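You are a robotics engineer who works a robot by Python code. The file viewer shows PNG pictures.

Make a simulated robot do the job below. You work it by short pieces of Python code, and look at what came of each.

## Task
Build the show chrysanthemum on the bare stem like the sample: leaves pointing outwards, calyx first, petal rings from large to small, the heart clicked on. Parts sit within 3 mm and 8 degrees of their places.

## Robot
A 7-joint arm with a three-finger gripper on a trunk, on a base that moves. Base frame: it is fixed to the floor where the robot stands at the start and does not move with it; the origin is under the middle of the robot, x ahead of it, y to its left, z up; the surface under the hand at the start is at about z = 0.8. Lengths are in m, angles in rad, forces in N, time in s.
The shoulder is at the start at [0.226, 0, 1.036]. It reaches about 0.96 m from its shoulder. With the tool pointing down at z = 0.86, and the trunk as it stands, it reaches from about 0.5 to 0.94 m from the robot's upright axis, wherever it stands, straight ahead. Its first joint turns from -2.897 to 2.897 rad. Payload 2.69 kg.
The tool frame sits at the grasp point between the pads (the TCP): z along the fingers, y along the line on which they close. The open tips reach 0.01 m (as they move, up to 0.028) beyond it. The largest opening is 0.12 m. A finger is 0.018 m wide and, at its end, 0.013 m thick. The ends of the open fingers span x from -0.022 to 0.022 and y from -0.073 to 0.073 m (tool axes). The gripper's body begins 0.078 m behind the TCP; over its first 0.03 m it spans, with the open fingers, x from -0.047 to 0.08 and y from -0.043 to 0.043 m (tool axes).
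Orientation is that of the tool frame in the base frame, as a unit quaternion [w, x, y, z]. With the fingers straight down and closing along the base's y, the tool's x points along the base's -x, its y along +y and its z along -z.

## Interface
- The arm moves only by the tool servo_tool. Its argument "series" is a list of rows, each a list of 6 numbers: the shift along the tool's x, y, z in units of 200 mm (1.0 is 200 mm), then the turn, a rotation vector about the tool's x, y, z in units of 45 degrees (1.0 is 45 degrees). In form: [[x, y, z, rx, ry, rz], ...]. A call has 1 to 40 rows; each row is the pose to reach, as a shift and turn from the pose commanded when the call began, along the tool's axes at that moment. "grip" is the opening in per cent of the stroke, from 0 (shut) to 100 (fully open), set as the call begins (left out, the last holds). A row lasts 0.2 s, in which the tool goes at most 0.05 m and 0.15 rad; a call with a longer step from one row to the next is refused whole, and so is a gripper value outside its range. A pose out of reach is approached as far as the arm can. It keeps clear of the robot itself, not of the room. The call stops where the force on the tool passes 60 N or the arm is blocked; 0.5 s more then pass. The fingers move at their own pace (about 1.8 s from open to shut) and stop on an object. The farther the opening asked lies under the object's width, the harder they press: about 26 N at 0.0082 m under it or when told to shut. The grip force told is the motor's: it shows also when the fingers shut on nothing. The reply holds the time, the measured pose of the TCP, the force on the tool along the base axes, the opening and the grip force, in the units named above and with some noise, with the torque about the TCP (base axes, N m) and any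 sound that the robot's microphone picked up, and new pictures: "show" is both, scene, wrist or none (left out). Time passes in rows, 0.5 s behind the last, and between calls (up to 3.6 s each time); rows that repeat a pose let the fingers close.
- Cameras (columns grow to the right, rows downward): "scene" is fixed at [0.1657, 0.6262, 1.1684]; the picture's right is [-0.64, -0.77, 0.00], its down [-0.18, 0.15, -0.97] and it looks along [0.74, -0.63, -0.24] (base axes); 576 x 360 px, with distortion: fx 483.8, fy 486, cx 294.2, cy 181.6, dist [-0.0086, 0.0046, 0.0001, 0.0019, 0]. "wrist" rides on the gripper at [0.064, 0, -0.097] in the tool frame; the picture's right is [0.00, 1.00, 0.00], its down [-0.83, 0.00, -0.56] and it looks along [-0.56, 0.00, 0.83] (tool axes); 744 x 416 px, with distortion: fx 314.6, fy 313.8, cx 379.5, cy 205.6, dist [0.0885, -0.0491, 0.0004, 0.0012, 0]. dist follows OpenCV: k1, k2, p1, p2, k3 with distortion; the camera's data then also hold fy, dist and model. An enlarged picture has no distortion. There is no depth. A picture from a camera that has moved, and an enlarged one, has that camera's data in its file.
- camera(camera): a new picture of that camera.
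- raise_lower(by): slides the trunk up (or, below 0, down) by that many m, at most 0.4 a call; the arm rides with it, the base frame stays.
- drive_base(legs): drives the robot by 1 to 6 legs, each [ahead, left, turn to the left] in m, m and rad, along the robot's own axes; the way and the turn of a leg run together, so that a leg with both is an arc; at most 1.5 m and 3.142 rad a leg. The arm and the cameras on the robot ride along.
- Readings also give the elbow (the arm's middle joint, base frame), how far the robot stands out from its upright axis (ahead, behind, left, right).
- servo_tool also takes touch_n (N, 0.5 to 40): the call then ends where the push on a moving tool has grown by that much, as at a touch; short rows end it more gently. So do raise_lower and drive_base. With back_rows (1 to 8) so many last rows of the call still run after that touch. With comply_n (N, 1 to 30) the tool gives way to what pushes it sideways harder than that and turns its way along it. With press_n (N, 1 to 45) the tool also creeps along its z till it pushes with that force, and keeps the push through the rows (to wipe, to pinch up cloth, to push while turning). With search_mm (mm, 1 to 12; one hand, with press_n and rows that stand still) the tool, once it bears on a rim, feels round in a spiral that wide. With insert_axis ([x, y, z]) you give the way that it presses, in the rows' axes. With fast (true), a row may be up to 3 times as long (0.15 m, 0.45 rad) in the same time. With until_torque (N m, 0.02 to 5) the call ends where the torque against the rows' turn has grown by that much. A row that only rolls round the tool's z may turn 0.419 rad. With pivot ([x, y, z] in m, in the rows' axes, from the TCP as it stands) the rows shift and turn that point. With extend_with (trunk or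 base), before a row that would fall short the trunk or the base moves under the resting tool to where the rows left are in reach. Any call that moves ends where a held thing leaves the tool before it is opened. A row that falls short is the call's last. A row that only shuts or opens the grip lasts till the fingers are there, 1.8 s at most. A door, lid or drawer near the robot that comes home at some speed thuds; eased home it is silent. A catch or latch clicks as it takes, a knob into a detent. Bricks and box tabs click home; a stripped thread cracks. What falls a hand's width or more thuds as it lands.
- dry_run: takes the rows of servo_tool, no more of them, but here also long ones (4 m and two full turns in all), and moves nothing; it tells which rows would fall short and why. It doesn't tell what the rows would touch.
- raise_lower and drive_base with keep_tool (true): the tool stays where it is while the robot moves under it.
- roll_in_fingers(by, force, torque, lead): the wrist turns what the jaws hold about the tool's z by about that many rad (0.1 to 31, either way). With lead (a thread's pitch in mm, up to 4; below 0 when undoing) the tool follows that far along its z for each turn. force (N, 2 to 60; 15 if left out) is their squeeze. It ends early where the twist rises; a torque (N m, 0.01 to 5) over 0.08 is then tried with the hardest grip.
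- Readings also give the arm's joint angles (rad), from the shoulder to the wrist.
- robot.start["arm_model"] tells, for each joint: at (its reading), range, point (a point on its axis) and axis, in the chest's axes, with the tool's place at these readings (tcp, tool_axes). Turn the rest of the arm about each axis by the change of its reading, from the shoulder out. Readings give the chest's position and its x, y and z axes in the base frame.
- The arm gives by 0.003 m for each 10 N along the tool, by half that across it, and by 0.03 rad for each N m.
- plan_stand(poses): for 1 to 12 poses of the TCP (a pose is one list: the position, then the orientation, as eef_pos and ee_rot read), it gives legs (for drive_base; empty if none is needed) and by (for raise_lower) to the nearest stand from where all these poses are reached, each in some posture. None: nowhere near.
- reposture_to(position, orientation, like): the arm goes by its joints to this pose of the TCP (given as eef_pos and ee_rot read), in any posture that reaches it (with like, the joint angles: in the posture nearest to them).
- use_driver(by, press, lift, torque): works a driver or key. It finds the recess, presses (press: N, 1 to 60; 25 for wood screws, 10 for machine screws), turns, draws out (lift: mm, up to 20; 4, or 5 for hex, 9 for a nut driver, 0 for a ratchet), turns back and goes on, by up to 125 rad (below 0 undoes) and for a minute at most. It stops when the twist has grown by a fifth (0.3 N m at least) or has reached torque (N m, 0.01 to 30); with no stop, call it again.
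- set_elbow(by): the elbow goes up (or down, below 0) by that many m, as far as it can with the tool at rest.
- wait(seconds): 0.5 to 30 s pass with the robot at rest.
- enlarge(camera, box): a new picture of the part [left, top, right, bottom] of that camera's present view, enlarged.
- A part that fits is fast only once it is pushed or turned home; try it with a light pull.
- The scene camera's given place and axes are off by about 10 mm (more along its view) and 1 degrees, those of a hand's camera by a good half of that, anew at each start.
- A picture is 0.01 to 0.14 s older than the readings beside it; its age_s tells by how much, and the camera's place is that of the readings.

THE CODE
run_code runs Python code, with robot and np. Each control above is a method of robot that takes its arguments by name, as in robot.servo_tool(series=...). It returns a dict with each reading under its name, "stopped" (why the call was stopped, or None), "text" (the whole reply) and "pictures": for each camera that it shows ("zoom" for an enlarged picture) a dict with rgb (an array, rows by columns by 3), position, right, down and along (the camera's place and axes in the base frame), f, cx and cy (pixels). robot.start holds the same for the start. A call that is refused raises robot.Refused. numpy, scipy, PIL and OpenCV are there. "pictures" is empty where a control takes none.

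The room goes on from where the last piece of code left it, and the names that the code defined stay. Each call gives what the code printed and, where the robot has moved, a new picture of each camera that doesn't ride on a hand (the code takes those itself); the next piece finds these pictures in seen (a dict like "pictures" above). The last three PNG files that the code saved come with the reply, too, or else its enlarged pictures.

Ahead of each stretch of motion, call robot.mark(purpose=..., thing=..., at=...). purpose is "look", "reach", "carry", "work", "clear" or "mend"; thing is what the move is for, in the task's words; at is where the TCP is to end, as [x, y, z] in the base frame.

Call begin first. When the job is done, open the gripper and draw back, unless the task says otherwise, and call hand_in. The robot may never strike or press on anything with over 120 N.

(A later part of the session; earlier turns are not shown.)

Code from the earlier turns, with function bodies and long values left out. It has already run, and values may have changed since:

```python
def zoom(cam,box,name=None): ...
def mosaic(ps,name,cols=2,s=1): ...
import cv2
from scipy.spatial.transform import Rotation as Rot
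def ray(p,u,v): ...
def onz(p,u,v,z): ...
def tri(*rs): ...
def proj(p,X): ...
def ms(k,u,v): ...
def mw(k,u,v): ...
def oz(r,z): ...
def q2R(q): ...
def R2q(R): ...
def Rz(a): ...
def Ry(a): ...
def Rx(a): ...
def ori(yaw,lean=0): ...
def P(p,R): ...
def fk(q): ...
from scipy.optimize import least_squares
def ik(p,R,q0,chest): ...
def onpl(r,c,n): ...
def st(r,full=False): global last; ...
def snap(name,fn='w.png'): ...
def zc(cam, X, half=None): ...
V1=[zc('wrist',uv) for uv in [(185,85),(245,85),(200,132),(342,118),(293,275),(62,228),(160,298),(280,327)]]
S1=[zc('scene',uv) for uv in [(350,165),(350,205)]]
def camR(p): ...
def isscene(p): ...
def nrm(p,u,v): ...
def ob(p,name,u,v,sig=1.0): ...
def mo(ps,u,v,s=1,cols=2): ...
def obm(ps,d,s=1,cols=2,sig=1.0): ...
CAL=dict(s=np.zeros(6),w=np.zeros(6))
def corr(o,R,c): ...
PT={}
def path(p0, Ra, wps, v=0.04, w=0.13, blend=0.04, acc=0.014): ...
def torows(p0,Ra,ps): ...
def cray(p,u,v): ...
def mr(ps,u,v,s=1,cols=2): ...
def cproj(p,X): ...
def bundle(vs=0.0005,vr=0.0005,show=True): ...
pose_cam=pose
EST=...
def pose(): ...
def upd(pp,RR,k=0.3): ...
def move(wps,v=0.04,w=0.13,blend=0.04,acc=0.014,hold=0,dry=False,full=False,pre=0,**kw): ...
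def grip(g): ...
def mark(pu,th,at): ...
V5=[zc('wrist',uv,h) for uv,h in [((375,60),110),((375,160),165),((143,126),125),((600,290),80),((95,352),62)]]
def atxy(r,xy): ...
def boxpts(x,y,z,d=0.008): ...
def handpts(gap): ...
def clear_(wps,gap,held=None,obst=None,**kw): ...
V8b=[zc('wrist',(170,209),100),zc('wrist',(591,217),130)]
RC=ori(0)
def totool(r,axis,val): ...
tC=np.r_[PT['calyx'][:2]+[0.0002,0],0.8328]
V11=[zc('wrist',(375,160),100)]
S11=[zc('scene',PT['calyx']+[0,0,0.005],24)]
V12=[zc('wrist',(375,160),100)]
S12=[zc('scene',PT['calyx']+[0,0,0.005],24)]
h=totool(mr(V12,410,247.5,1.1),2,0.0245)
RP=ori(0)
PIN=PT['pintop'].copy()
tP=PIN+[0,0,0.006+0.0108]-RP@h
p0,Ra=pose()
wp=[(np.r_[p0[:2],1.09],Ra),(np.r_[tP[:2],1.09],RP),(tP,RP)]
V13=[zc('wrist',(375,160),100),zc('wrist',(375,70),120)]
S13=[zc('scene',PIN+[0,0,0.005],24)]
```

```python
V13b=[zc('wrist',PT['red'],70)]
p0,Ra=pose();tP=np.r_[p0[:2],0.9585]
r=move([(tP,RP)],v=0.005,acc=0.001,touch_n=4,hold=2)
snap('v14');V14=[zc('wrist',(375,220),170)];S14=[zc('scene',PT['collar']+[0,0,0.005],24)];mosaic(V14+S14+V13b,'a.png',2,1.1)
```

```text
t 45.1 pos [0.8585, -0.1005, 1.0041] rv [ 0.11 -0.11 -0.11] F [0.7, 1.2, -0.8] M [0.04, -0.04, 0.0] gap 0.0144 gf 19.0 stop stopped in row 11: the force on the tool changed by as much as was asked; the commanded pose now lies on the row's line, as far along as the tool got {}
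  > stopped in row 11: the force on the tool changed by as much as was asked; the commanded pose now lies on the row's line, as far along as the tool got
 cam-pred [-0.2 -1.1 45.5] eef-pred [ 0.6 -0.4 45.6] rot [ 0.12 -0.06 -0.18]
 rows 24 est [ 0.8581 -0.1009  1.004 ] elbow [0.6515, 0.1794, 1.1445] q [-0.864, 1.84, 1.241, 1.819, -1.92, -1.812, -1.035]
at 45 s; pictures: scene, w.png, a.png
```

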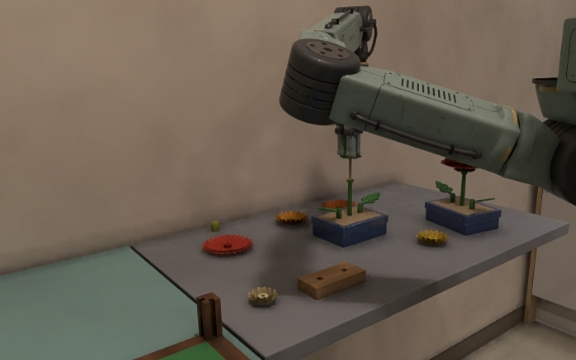

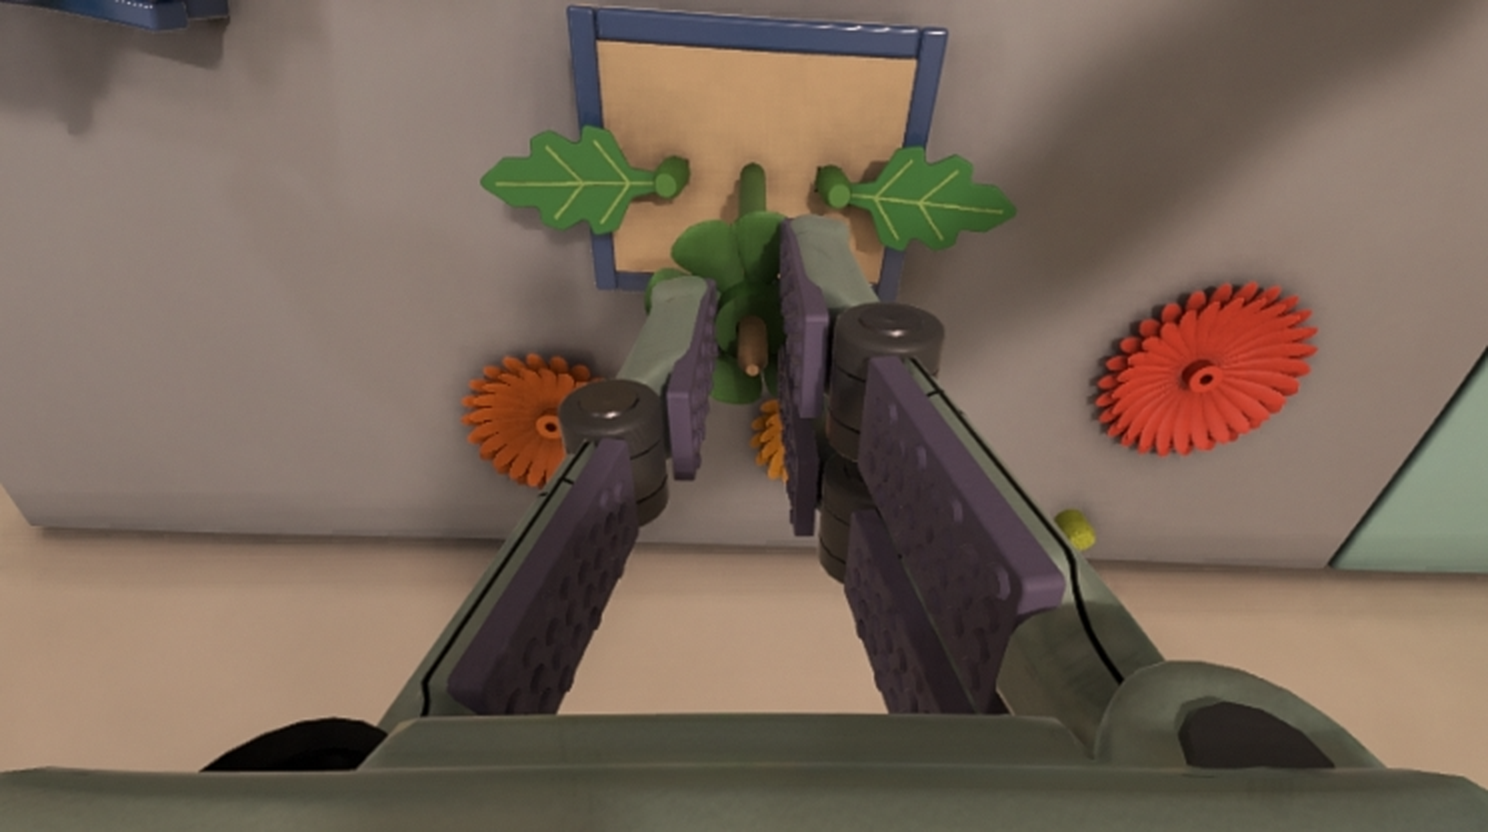

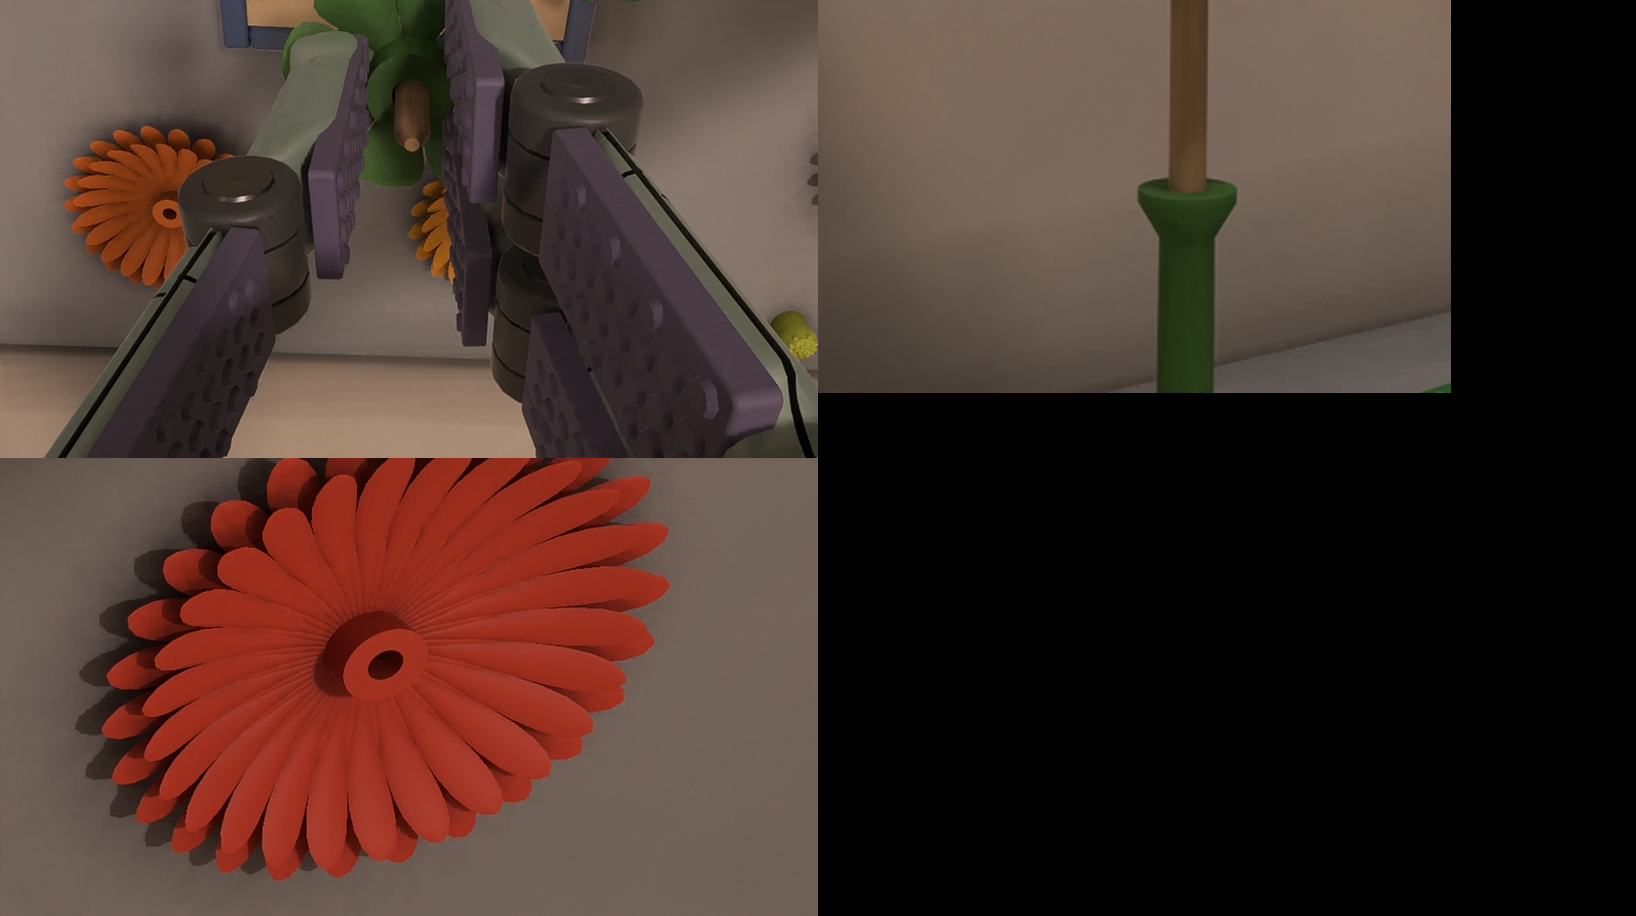

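```python
obm(V14+S14+V13b,dict(red=(385.5,664.5),pintop=(412,145),orange=(170,213)),1.1)
obm(V13+S13,dict(soilFR=(997,52),soilFL=(1477,80),collar=(1230,339)),1.1)
p0,Ra=pose();tP=np.r_[p0[0],p0[1]+0.0007,0.9585]
r=move([(tP,None)],v=0.005,acc=0.0015,touch_n=8,hold=2)
snap('v15');V15=[zc('wrist',(375,220),170)];S15=[zc('scene',PT['collar']+[0,0,0.005],24)];mosaic(V15+S15,'a.png',2,1.1)
```

```text
t 48.3 pos [0.8572, -0.099, 0.9595] rv [-0.11  0.   -0.23] F [2.8, -2.5, 0.8] M [-0.02, -0.11, 0.01] gap 0.0144 gf 19.3 stop None {}
  > mean force: [3.77, -1.87, 1.06]
 cam-pred [-0.6  1.1  1.8] eef-pred [-0.9  1.2  1. ] rot [-0.29  0.05 -0.08]
 rows 15 est [ 0.8579 -0.0998  0.9589] elbow [0.6566, 0.1904, 1.1198] q [-0.881, 1.768, 1.297, 1.883, -1.85, -1.761, -1.052]
at 48 s; pictures: scene, w.png, a.png
```

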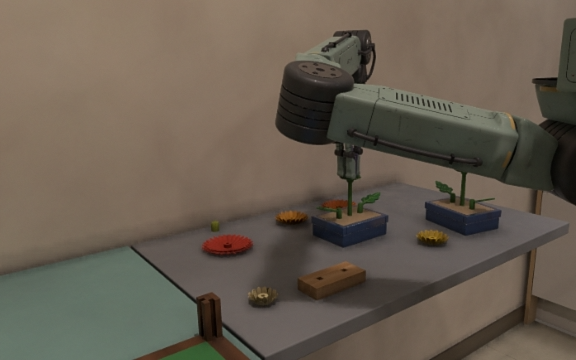

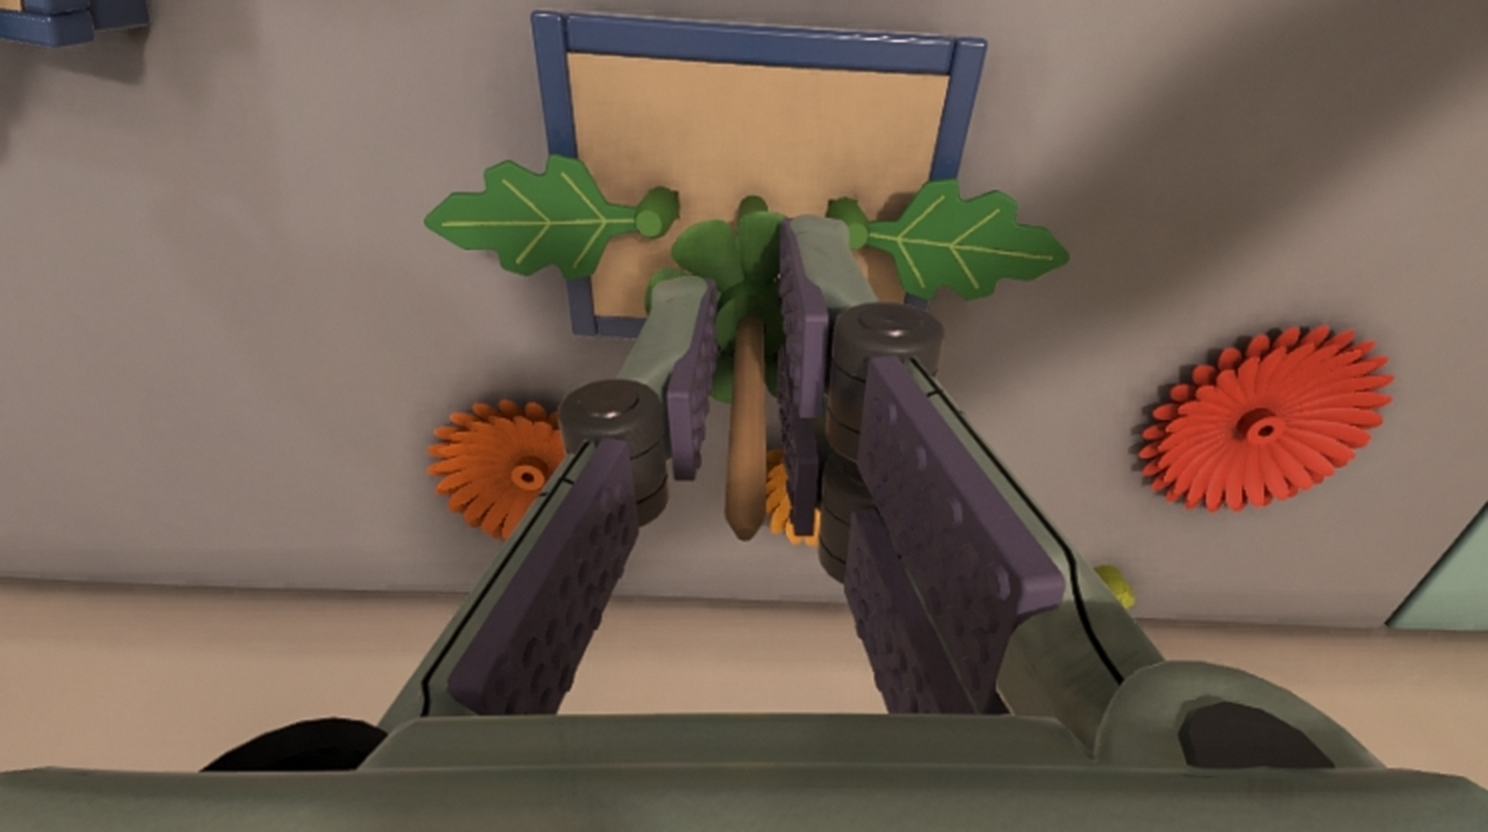

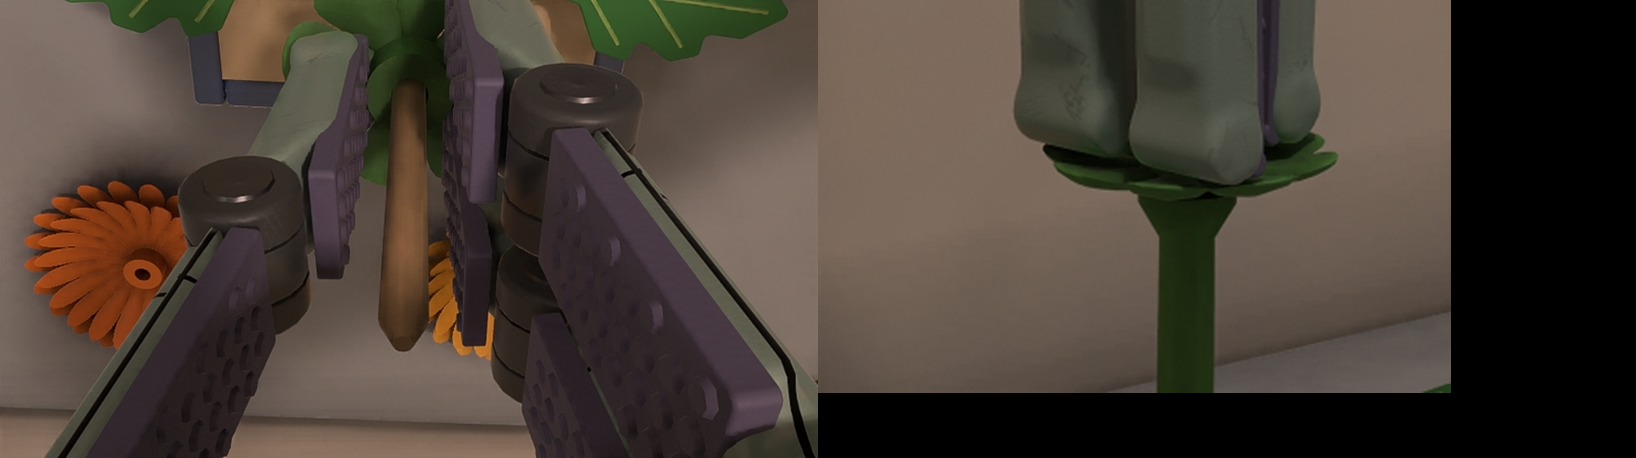

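```python
bundle(0.0007,0.002,show=['pintop','collar','red','orange','amber','yellow','cream','heart','bFLlow'])
TZ=PT['bFLlow'][2]
RING=dict(red=(0.054,0.0099,V1[4]),orange=(0.0478,0.0135,V8b[1]),amber=(0.041,0.0139,V5[2]),yellow=(0.033,0.015,V8b[0]),cream=(0.024,0.014,V1[3]))
def rect(p,c,z,rad,N=500):
    g=np.linspace(-1.15*rad,1.15*rad,N);Y,X=np.meshgrid(g,g) # rows: x down, cols: y right
    W=np.stack([X.ravel()+c[0],Y.ravel()+c[1],np.full(N*N,z)],1)
    cc=CAL['w']+CAL['v'].get(tuple(p['position']),0);o,R=corr(np.array(p['position']),camR(p),cc)
    q=dict(p);q.update(position=o,right=R[:,0],down=R[:,1],along=R[:,2]);uv=proj(q,W).astype(np.float32).reshape(N,N,2)
    im=cv2.remap(p['rgb'],uv[...,0],uv[...,1],cv2.INTER_LINEAR)
    cv2.circle(im,(N//2,N//2),int(N/2/1.15),(0,255,255),1);cv2.line(im,(0,N//2),(N,N//2),(0,255,255),1);return im
mosaic([rect(p,PT[n],TZ+z,rad) for n,(rad,z,p) in RING.items()],'a.png',3)
```

```text
rms 0.42964439449025665 cost 34.01343980868845 
scene [-0.0069  0.0029 -0.0072 -0.0011 -0.0032  0.0162] [0.0011 0.0014 0.0015 0.0009 0.0012 0.0008] 
wrist [ 0.0022  0.0057 -0.0025  0.005   0.0042  0.0026] [0.0004 0.0007 0.0011 0.0015 0.0011 0.0014]
[('Btop', array([0.7221, 0.1265, 0.9741]), array([1. , 2.6]))]
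[0.45   0.3185 1.1296] [-0.0004  0.0005  0.0001  0.0007 -0.0002 -0.0003]
[0.6299 0.2596 1.1293] [ 0.0002 -0.0001 -0.0003  0.0018  0.     -0.0007]
[0.7182 0.1233 1.015 ] [-0.0005 -0.0003  0.0003 -0.0012  0.0006  0.0004]
[0.7221 0.1265 0.9741] [ 0.0006 -0.0006  0.0006  0.0013  0.0011  0.0011]
[ 0.8619 -0.0586  1.0235] [ 0.0004  0.0005 -0.0006 -0.002   0.0003  0.0003]
[ 0.8554 -0.1408  1.0231] [ 0.     -0.0002 -0.0001  0.0003 -0.0004  0.0001]
[ 0.6447 -0.4862  0.9798] [-0.0001 -0.0001 -0.      0.0001 -0.0002 -0.0001]
[ 0.7944 -0.1004  1.134 ] [-0.0005  0.0002  0.      0.0001 -0.0011 -0.0004]
[ 0.7942 -0.1018  1.0997] [ 0.0004  0.0002 -0.     -0.0007  0.0002 -0.0002]
pintop [ 0.859  -0.0996  0.9982] [0.0004 0.0004 0.0012]
collar [ 0.8589 -0.0996  0.9222] [0.0004 0.0004 0.0012]
red [0.9748 0.1415 0.8092] [0.0006 0.0005 0.0011]
orange [ 1.0039 -0.2148  0.8092] [0.0008 0.0006 0.0011]
amber [ 1.0108 -0.0615  0.8092] [0.0006 0.0005 0.0011]
yellow [ 0.7111 -0.1924  0.8092] [0.0006 0.0006 0.0011]
cream [0.7389 0.2249 0.8091] [0.0005 0.0004 0.0011]
heart [1.0864 0.104  0.8184] [0.0009 0.0007 0.0013]
bFLlow [0.6852 0.1588 0.7986] [0.0004 0.0004 0.0011]
at 48 s; pictures: a.png
```

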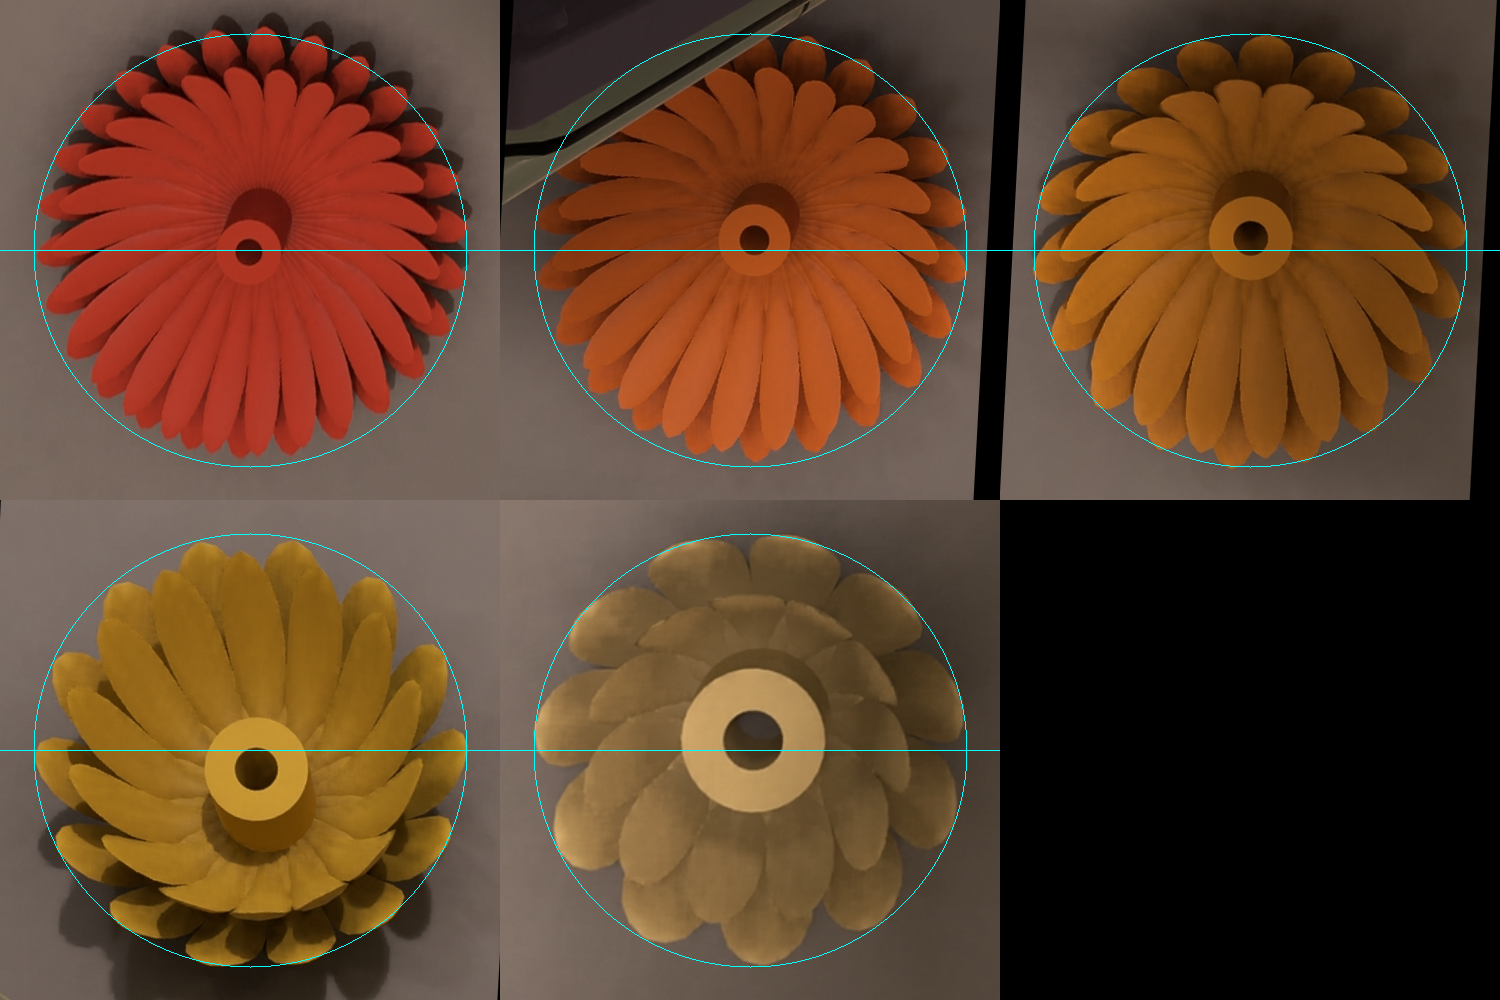

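```python
PIN=PT['pintop'].copy()
def ext(g): return 0.0283-(0.057-np.sqrt(0.057**2-(g/2-0.0184)**2))
RG_=dict(red=(0.107,0.0078,-2.5),orange=(0.095,0.012,0.7),amber=(0.082,0.0137,-5),yellow=(0.0655,0.0145,11.3),cream=(0.048,0.014,-4.5))
p0,Ra=pose()
mark('clear','calyx',p0);grip(30)
S16=[zc('scene',PT['collar']+[0,0,0.005],24)]
n='red';d,zr,yw=RG_[n];Rg=ori(yw);tg=np.r_[PT[n][:2],TZ+0.0025+ext(d)];print(tg)
wp=[(np.r_[p0[:2],1.06],Ra),(np.r_[tg[:2],0.98],Rg),(tg,Rg)]
clear_(wp,0.10,blend=[0.04,0.08],acc=0.008)
mark('reach','largest petal ring (red)',tg)
r=move(wp,blend=[0.04,0.08],acc=0.008,grip=100,hold=1)
snap('v17');S16+=[zc('scene',PT['collar']+[0,0,0.005],24),zc('scene',PT['red'],40)];mosaic(S16,'a.png',2,1.4)
```

```text
t 49.1 pos [0.8567, -0.0992, 0.9591] rv [-0.11  0.   -0.23] F [0.2, -0.2, 0.9] M [-0.01, 0.02, 0.02] gap 0.0357 gf 0.0 stop None {}
 cam-pred [-1.4  0.8  0.9] eef-pred [-1.2  0.6  0.2] rot [-0.21  0.06 -0.05]
[0.9748 0.1415 0.8173]
clearance {'pin': (np.float64(0.016), 5), 'sam': (np.float64(0.148), 0), 'samtop': (np.float64(0.168), 0)} of 18
t 53.2 pos [0.9726, 0.141, 0.8176] rv [ 0.    0.23 -2.52] F [0.1, -0.6, -1.0] M [0.02, 0.0, -0.03] gap 0.1201 gf 0.0 stop None {}
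 cam-pred [-1.8 -0.3  0.2] eef-pred [-2.2 -0.5  0.3] rot [-0.    0.33  0.03]
 rows 19 est [0.9742 0.1414 0.8174] elbow [0.6226, 0.229, 1.0408] q [-1.019, 1.585, 1.545, 1.365, -1.58, -1.606, -0.3]
at 53 s; pictures: scene, w.png, a.png
```

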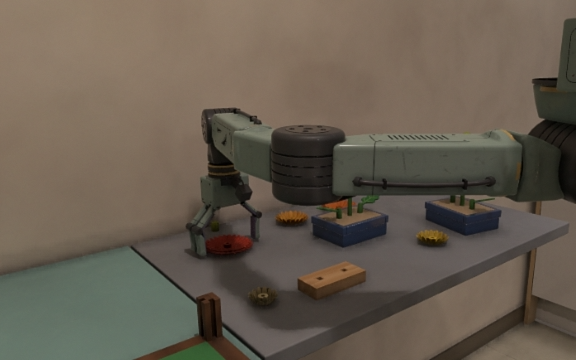

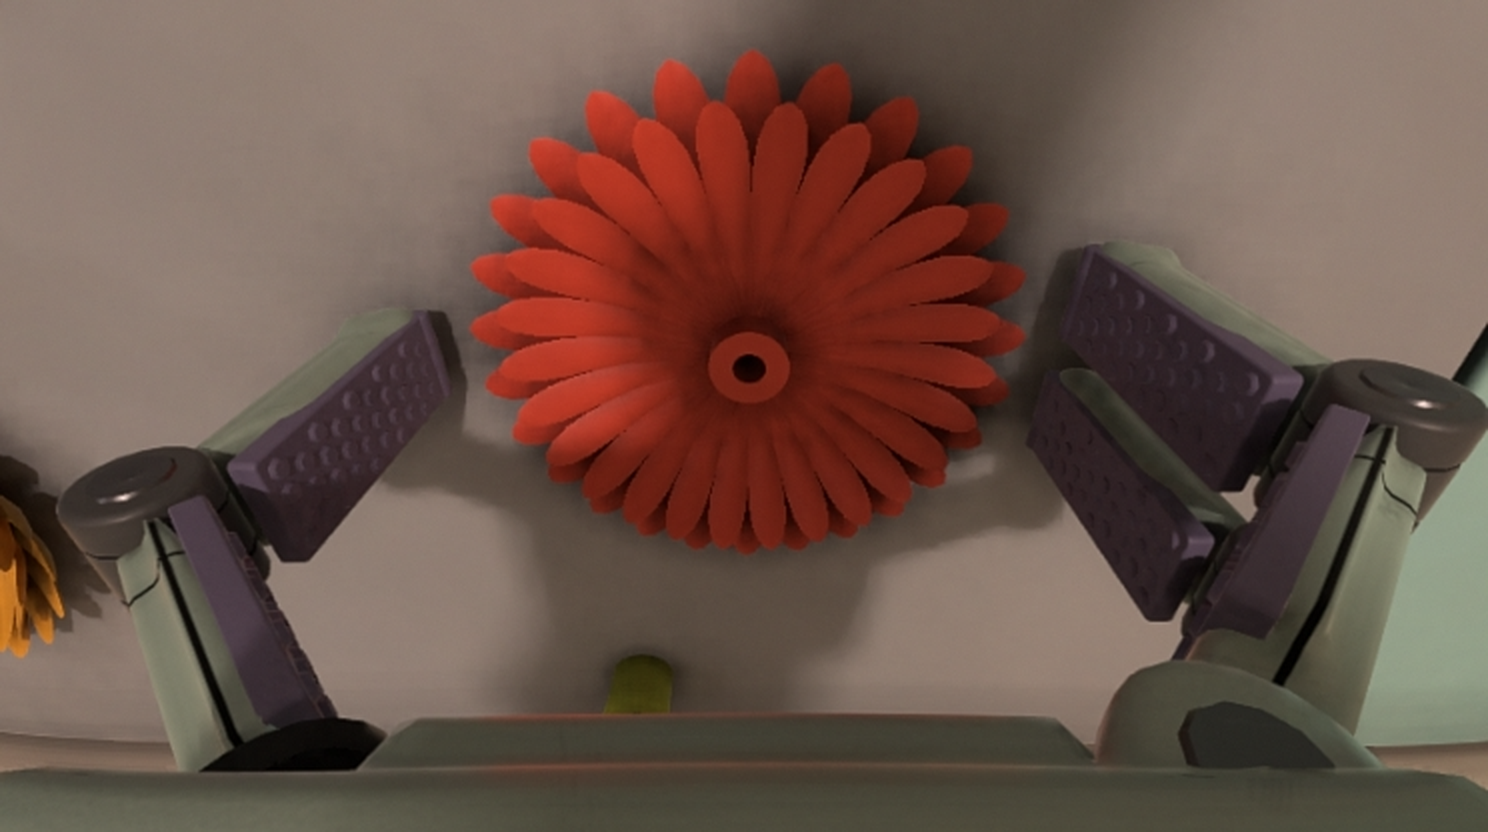

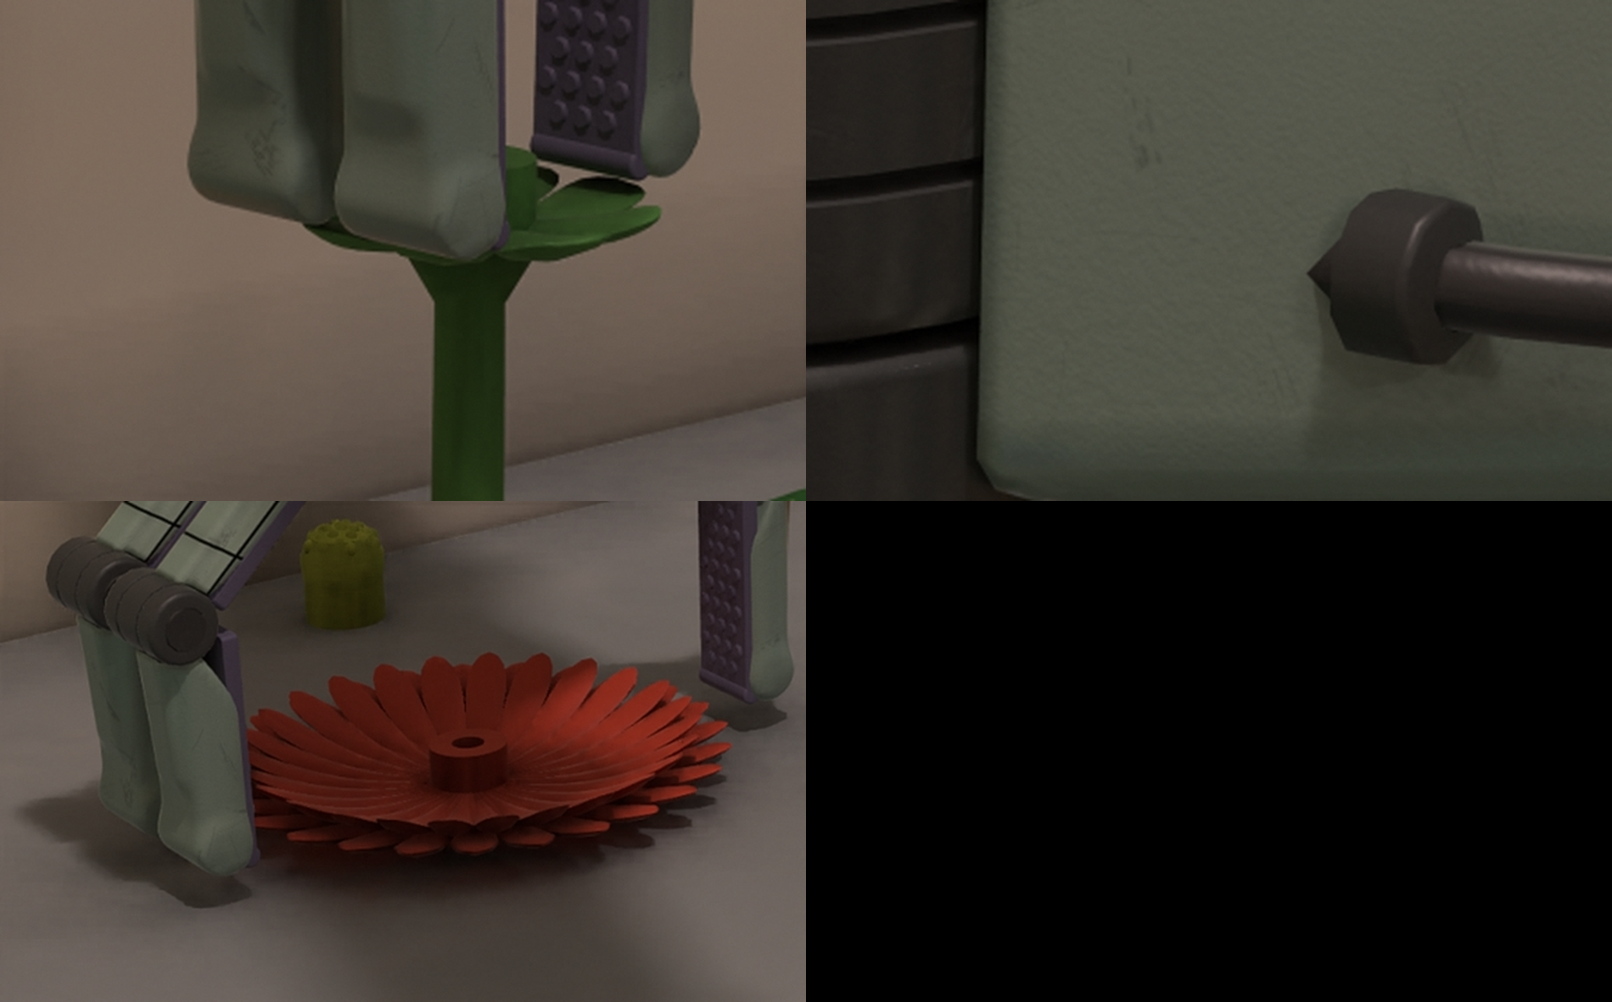

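```python
def findhole(p,uv,rpx,dbg=None):
    # refine the centre of the hub's hole by radial edges around uv
    g=cv2.GaussianBlur(p['rgb'].astype(np.float32),(0,0),1.0);c=np.array(uv,float)
    for it in range(4):
        an=np.linspace(0,2*np.pi,72,endpoint=False);rr=np.linspace(0.3*rpx,1.7*rpx,80) if it<2 else np.linspace(0.7*rpx,1.3*rpx,80)
        X=(c[0]+np.outer(np.cos(an),rr)).astype(np.float32);Y=(c[1]+0.88*np.outer(np.sin(an),rr)).astype(np.float32)
        pr=cv2.remap(g,X,Y,cv2.INTER_LINEAR);gr=np.linalg.norm(np.gradient(pr,axis=1),axis=2);k=gr.argmax(1)
        P_=np.stack([X[np.arange(72),k],Y[np.arange(72),k]],1)
        s=least_squares(lambda q:(np.hypot((P_[:,0]-q[0])/q[2],(P_[:,1]-q[1])/q[3])-1)*rpx,[c[0],c[1],rpx,0.88*rpx],loss='cauchy',f_scale=1.0);c=s.x[:2]
    return s.x
def hubtool(zt,guess=(0,0),half=80):
    p0,Ra=pose_cam();X=p0+Ra@[guess[0],guess[1],zt]
    p=zc('wrist',(375,cproj(robot.camera(camera='wrist')['pictures']['wrist'],X)[1]),half);uv=cproj(p,X);rpx=np.linalg.norm(cproj(p,X+0.0033*Ra[:,1])-uv)
    e=findhole(p,uv,rpx);h=totool(cray(p,e[0],e[1]),2,zt)
    im=p['rgb'].copy();cv2.ellipse(im,((e[0],e[1]),(2*e[2],2*e[3]),0),(0,255,255),1)
    print('hub tool mm',(h*1000).round(2),'ell',e.round(1),'r mm',round(e[2]/rpx*3.3,2));return h,im
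h,im=hubtool(pose()[0][2]-PT['red'][2],(-0.002,0));mosaic([im],'a.png',1)
```

```text
hub tool mm [-1.94  0.46  8.21] ell [369.4 206.9  39.3  34.4] r mm 3.35
at 53 s; pictures: a.png
```

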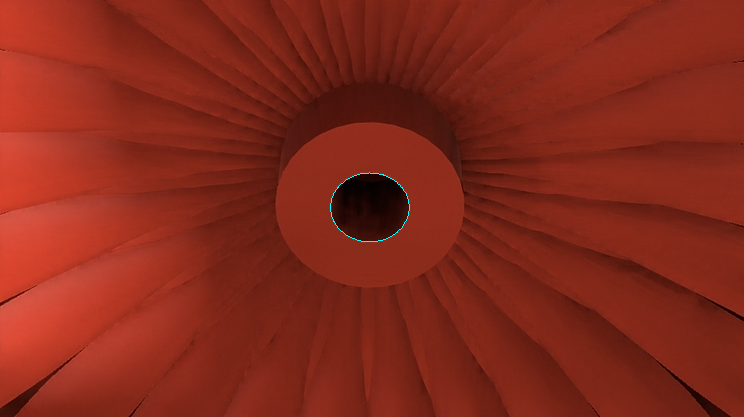

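```python
def upd(pp,RR,k=0.5):
    pc,Rc=pose_cam();pm=(pc+np.array(last['eef_pos']))/2;Rm=Rot.from_matrix([Rc,q2R(last['ee_rot'])]).mean().as_matrix()
    print(' cam-pred',((pc-pp)*1000).round(1),'eef-pred',((np.array(last['eef_pos'])-pp)*1000).round(1),'rot',np.degrees(Rot.from_matrix(Rm@RR.T).as_rotvec()).round(2))
    kr=0.3
    if last['stopped'] or np.linalg.norm(pm-pp)>0.004: k=1
    EST['p']=pp+k*(pm-pp);EST['R']=Rot.from_rotvec(kr*Rot.from_matrix(Rm@RR.T).as_rotvec()).as_matrix()@RR
p0,Ra=pose()
r=move([(p0+[0.0012,0.0003,0],None)],grip=84,hold=3)
h,im=hubtool(0.0082,(-0.001,0));snap('v18');mosaic([im,zc('scene',PT['red'],40)],'a.png',2,1.1)
```

```text
t 54.4 pos [0.9744, 0.1415, 0.8178] rv [ 0.    0.23 -2.41] F [0.4, 0.6, -0.6] M [-0.01, 0.0, -0.02] gap 0.1052 gf 10.4 stop None {}
  > mean force: [0.16, 0.14, 0.39]
 cam-pred [-1.5  1.1  0.5] eef-pred [-1.  -0.2  0.4] rot [0.03 0.12 0.02]
 rows 4 est [0.9748 0.1419 0.8176] elbow [0.626, 0.2287, 1.041] q [-1.016, 1.585, 1.543, 1.356, -1.58, -1.606, -0.297]
hub tool mm [-0.18 -0.    8.2 ] ell [363.9 198.1  39.5  34.7] r mm 3.35
at 54 s; pictures: scene, w.png, a.png
```

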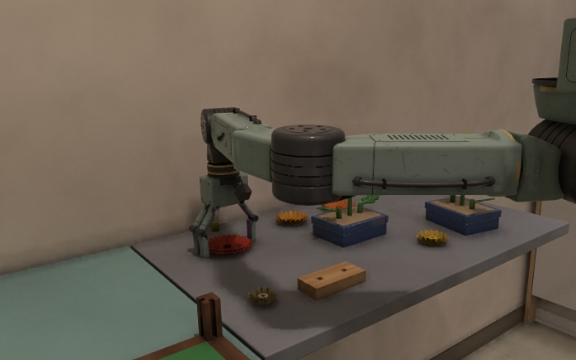

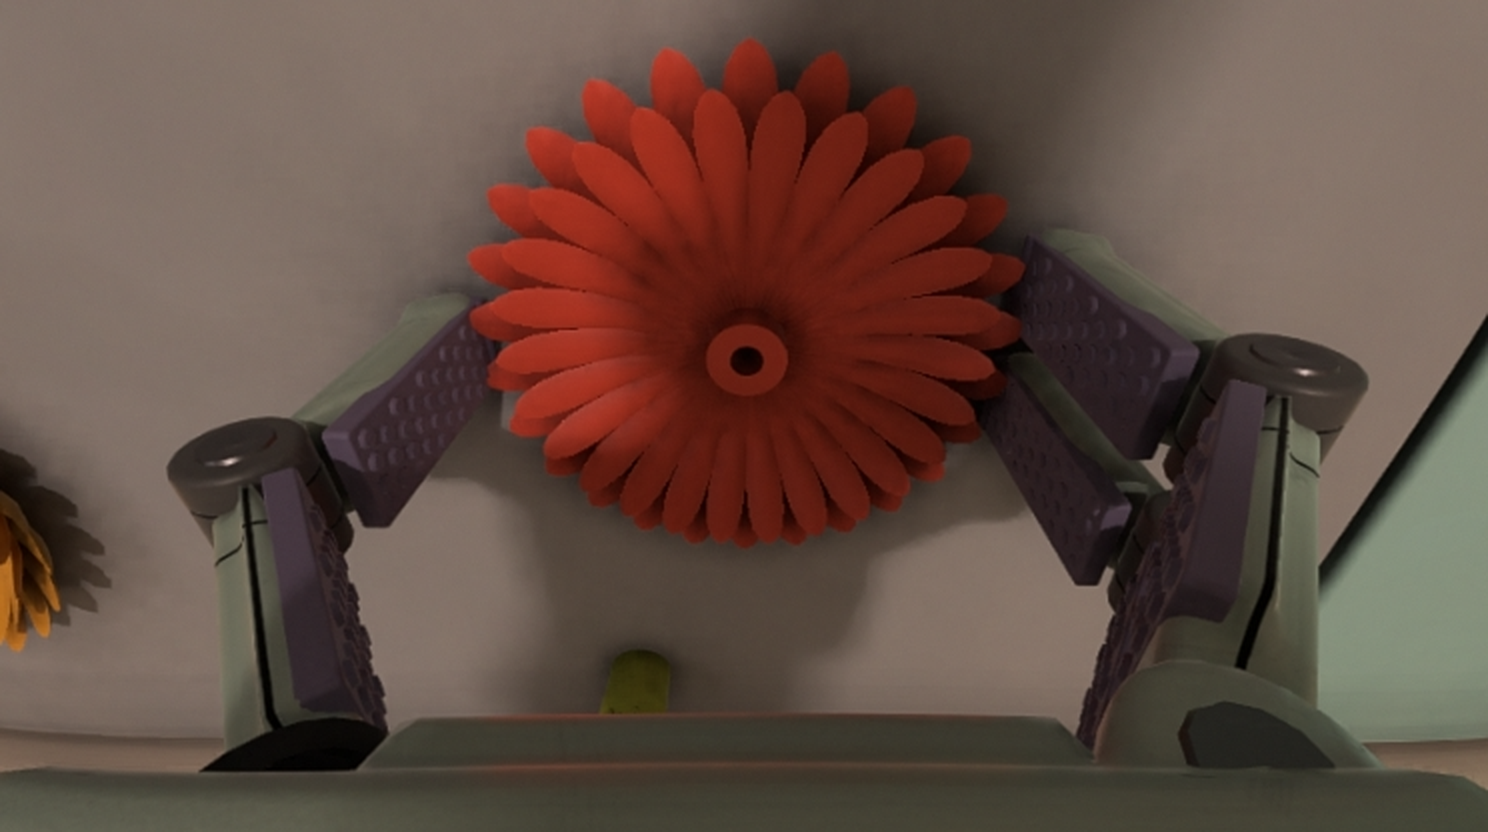

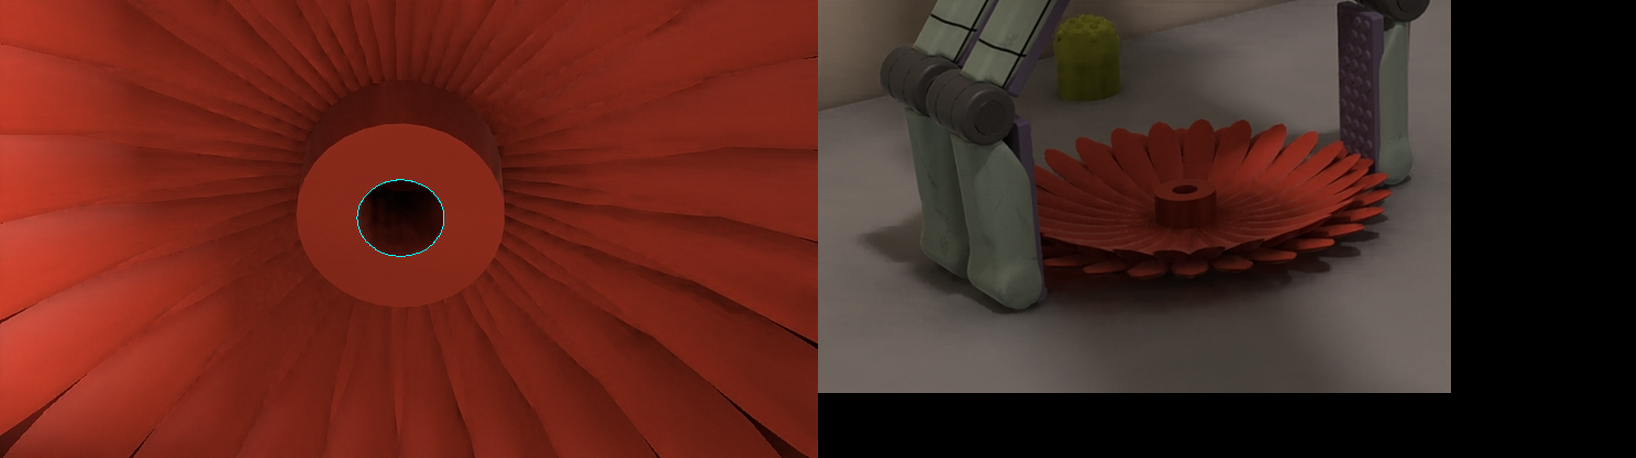

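```python
HH=0.0107
def ringpts(d,zt):
    an=np.linspace(0,2*np.pi,40);return np.vstack([np.stack([rr*np.cos(an),rr*np.sin(an),np.full(40,zt+HH)],1) for rr in np.linspace(0,d/2,7)])
def carry(n,h,label,up=1.075,gapz=0.006):
    p0,Ra=pose();Rg=ori(RG_[n][2]);tP=PIN+[0.0003,0,gapz+HH]-Rg@h
    wp=[(np.r_[p0[:2],up],Rg),(np.r_[tP[:2],up],Rg),(tP,Rg)]
    clear_(wp,RG_[n][0],ringpts(RG_[n][0],h[2]),blend=[0.11,0.05],acc=0.007)
    mark('carry',label,tP)
    return move(wp,blend=[0.11,0.05],acc=0.007,hold=1)
r=carry('red',h,'largest petal ring (red)',1.065)
h2,im=hubtool(h[2],h);snap('v19');S19=[zc('scene',PIN+[0,0,0.003],40)];mosaic(S19+[im],'a.png',2,1.1)
```

```text
clearance {'pin': (np.float64(0.004), 18), 'sam': (np.float64(0.149), 18), 'samtop': (np.float64(0.165), 16)} of 19
t 58.6 pos [0.859, -0.0991, 1.0234] rv [-0.11  0.23 -2.41] F [0.5, -0.2, -0.4] M [-0.01, 0.0, -0.01] gap 0.1052 gf 10.1 stop None {}
 cam-pred [-0.1  1.4  0.6] eef-pred [-0.1  0.5  0.3] rot [-0.1   0.24  0.13]
 rows 20 est [ 0.859  -0.0991  1.0233] elbow [0.6457, 0.1788, 1.1651] q [-0.876, 1.909, 1.251, 1.78, -1.983, -1.794, -0.962]
hub tool mm [-0.2   0.01  8.2 ] ell [364.  207.8  39.5  34.7] r mm 3.34
at 59 s; pictures: scene, w.png, a.png
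```

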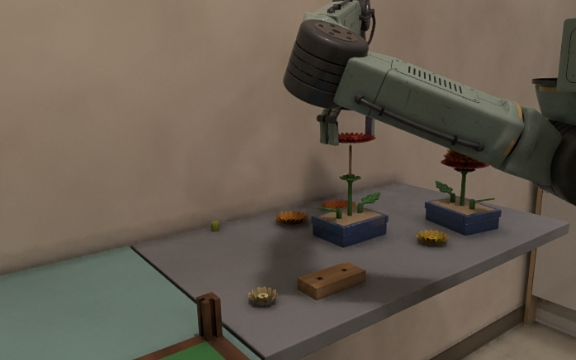

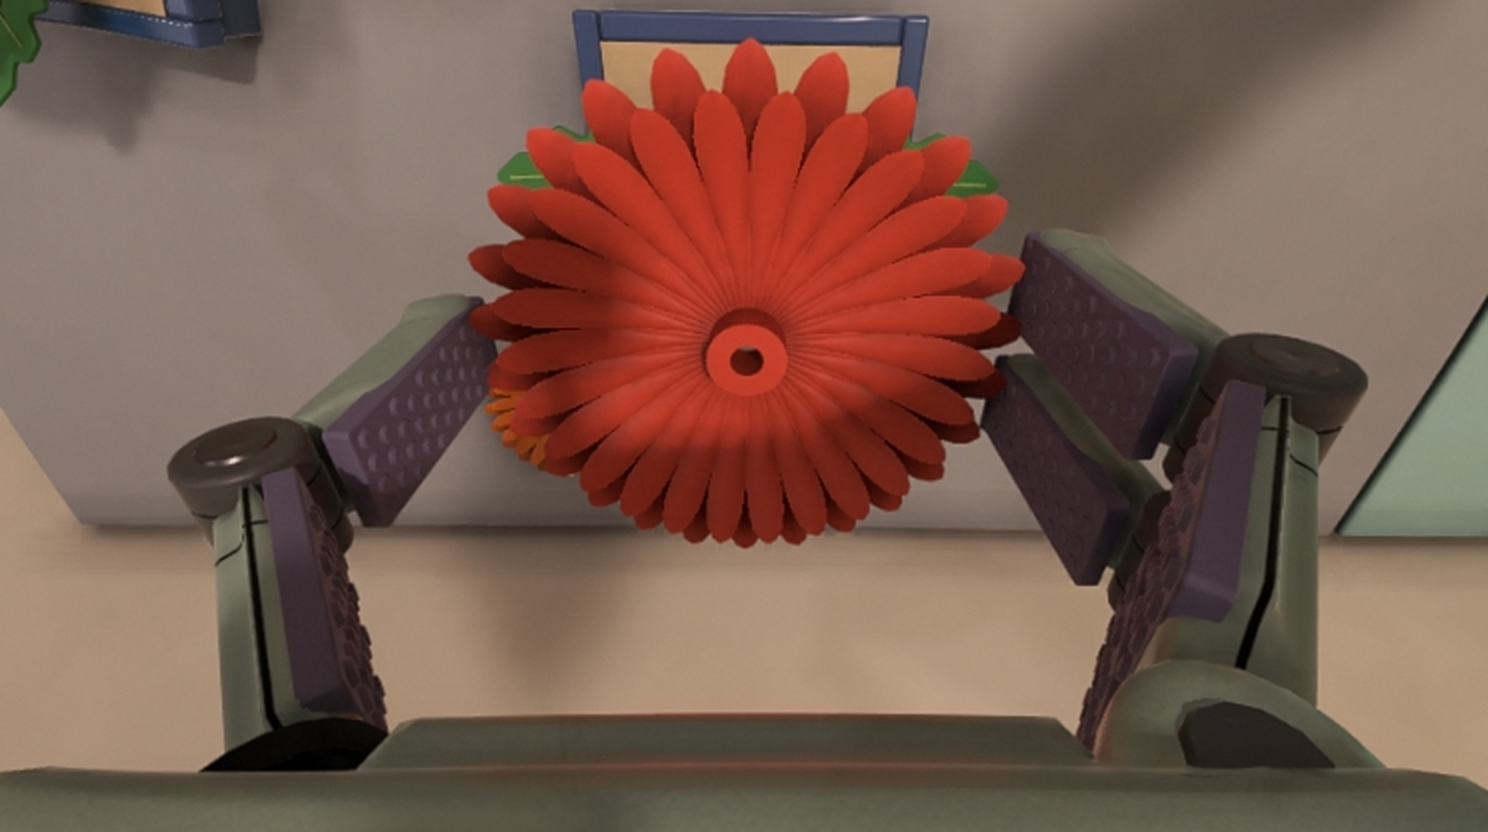

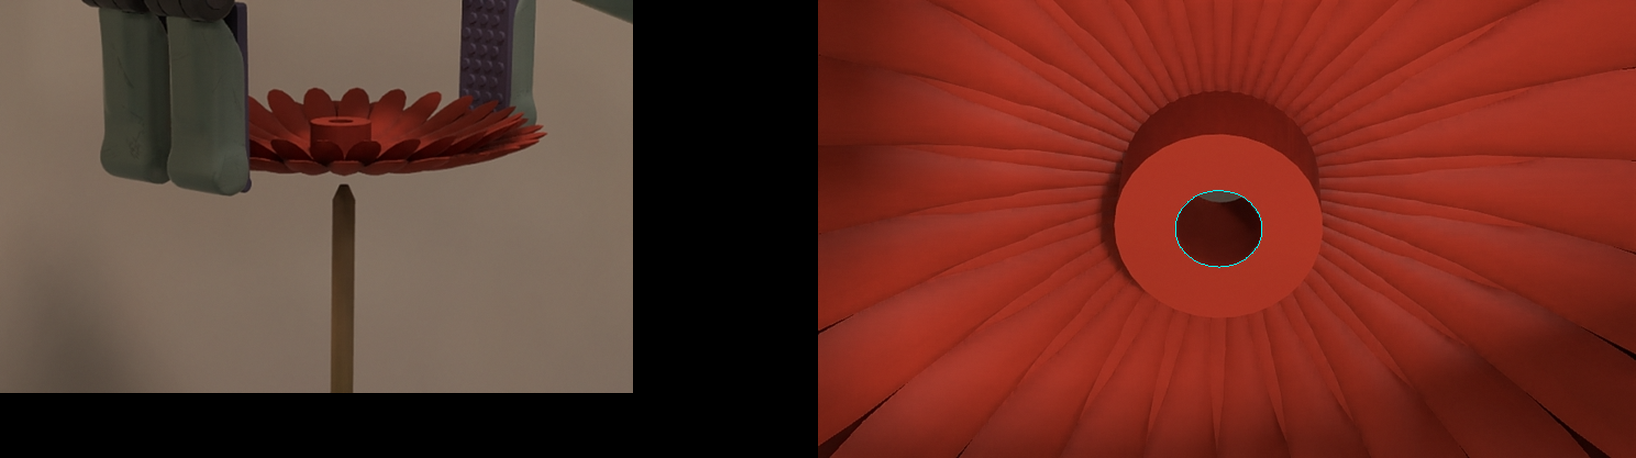

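```python
def corner(name):
    p=zc('wrist',PT[name]);uv=cproj(p,PT[name]);im=p['rgb'].astype(float)
    m=(im[...,0]>im[...,2]*1.45)&(im[...,1]>im[...,0]*0.62)&(im[...,0]>im[...,1]*1.1)&(im[...,0]>85)
    m=cv2.morphologyEx(m.astype(np.uint8),cv2.MORPH_OPEN,np.ones((5,5)))>0
    yy,xx=np.nonzero(m);k=(abs(xx-uv[0])<25)&(abs(yy-uv[1])<25);xx,yy=xx[k],yy[k]
    sg=1 if name=='soilFL' else -1;i=np.argmax(sg*xx-yy)
    return oz(cray(p,xx[i],yy[i]),PT[name][2])-PT[name]
def align(h,sr):
    e=[corner(n) for n in ('soilFL','soilFR')];pc,Rc=pose_cam()
    dw=pc+Rc@h-np.mean(e,0)-PIN;p0,Ra=pose();de=p0+Ra@h-PIN
    X=atxy(sr,PIN);d=sr[1];lat=np.array([-d[1],d[0]]);lat/=np.linalg.norm(lat)
    X0=atxy(mr(S1,407,80,1.4),PIN);s=(X-X0)[:2]@lat
    A=np.array([lat/0.0002,[1/0.0008,0],[0,1/0.0004],[1/0.0007,0],[0,1/0.0006]]);b=np.array([s/0.0002,dw[0]/0.0008,dw[1]/0.0004,de[0]/0.0007,de[1]/0.0006])
    off=np.linalg.lstsq(A,b,rcond=None)[0]
    print('corners',(np.array(e)*1000).round(1)[:,:2].tolist(),'wrist',(dw*1000).round(1),'est',(de*1000).round(1),'scene lat',round(s*1000,2),'height',round((X-X0)[2]*1000,1),'-> off',(off*1000).round(2));return off
off=align(h2,mr(S19,341,121,1.1))
Sc=[zc('scene',PT['collar']+[0,0,0.008],24)]
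p0,Ra=pose();zend=PT['collar'][2]+0.011+HH+h[2];print(zend)
q=p0[:2]-off
assert np.linalg.norm(off)<0.002
mark('carry','largest petal ring (red)',np.r_[q,zend])
r=move([(np.r_[q,p0[2]-0.002],None),(np.r_[q,zend],None)],v=0.005,acc=0.001,blend=0.001,touch_n=7,hold=2)
snap('v20');mosaic(Sc+[zc('scene',PT['collar']+[0,0,0.018],40)],'a.png',2,1.4)
```

```text
corners [[-0.3, 0.5], [-0.2, 0.6]] wrist [ 0.4  0.9 17.3] est [ 0.3  0.5 16.9] scene lat 0.95 height 17.3 -> off [0.5  0.81]
0.9520506063526438
t 63.1 pos [0.8589, -0.0996, 0.9522] rv [-0.11  0.   -2.18] F [1.7, 3.7, 4.4] M [0.03, -0.02, 0.02] gap 0.1047 gf 9.4 stop None {}
  > mean force: [2.02, 3.07, 5.13]
 cam-pred [-0.4  0.5  1.7] eef-pred [0.4 0.3 0.1] rot [-0.04 -0.07  0.24]
 rows 22 est [ 0.8585 -0.0997  0.9525] elbow [0.6496, 0.1872, 1.1392] q [-0.895, 1.831, 1.358, 1.885, -1.885, -1.686, -0.995]
at 63 s; pictures: scene, w.png, a.png
```

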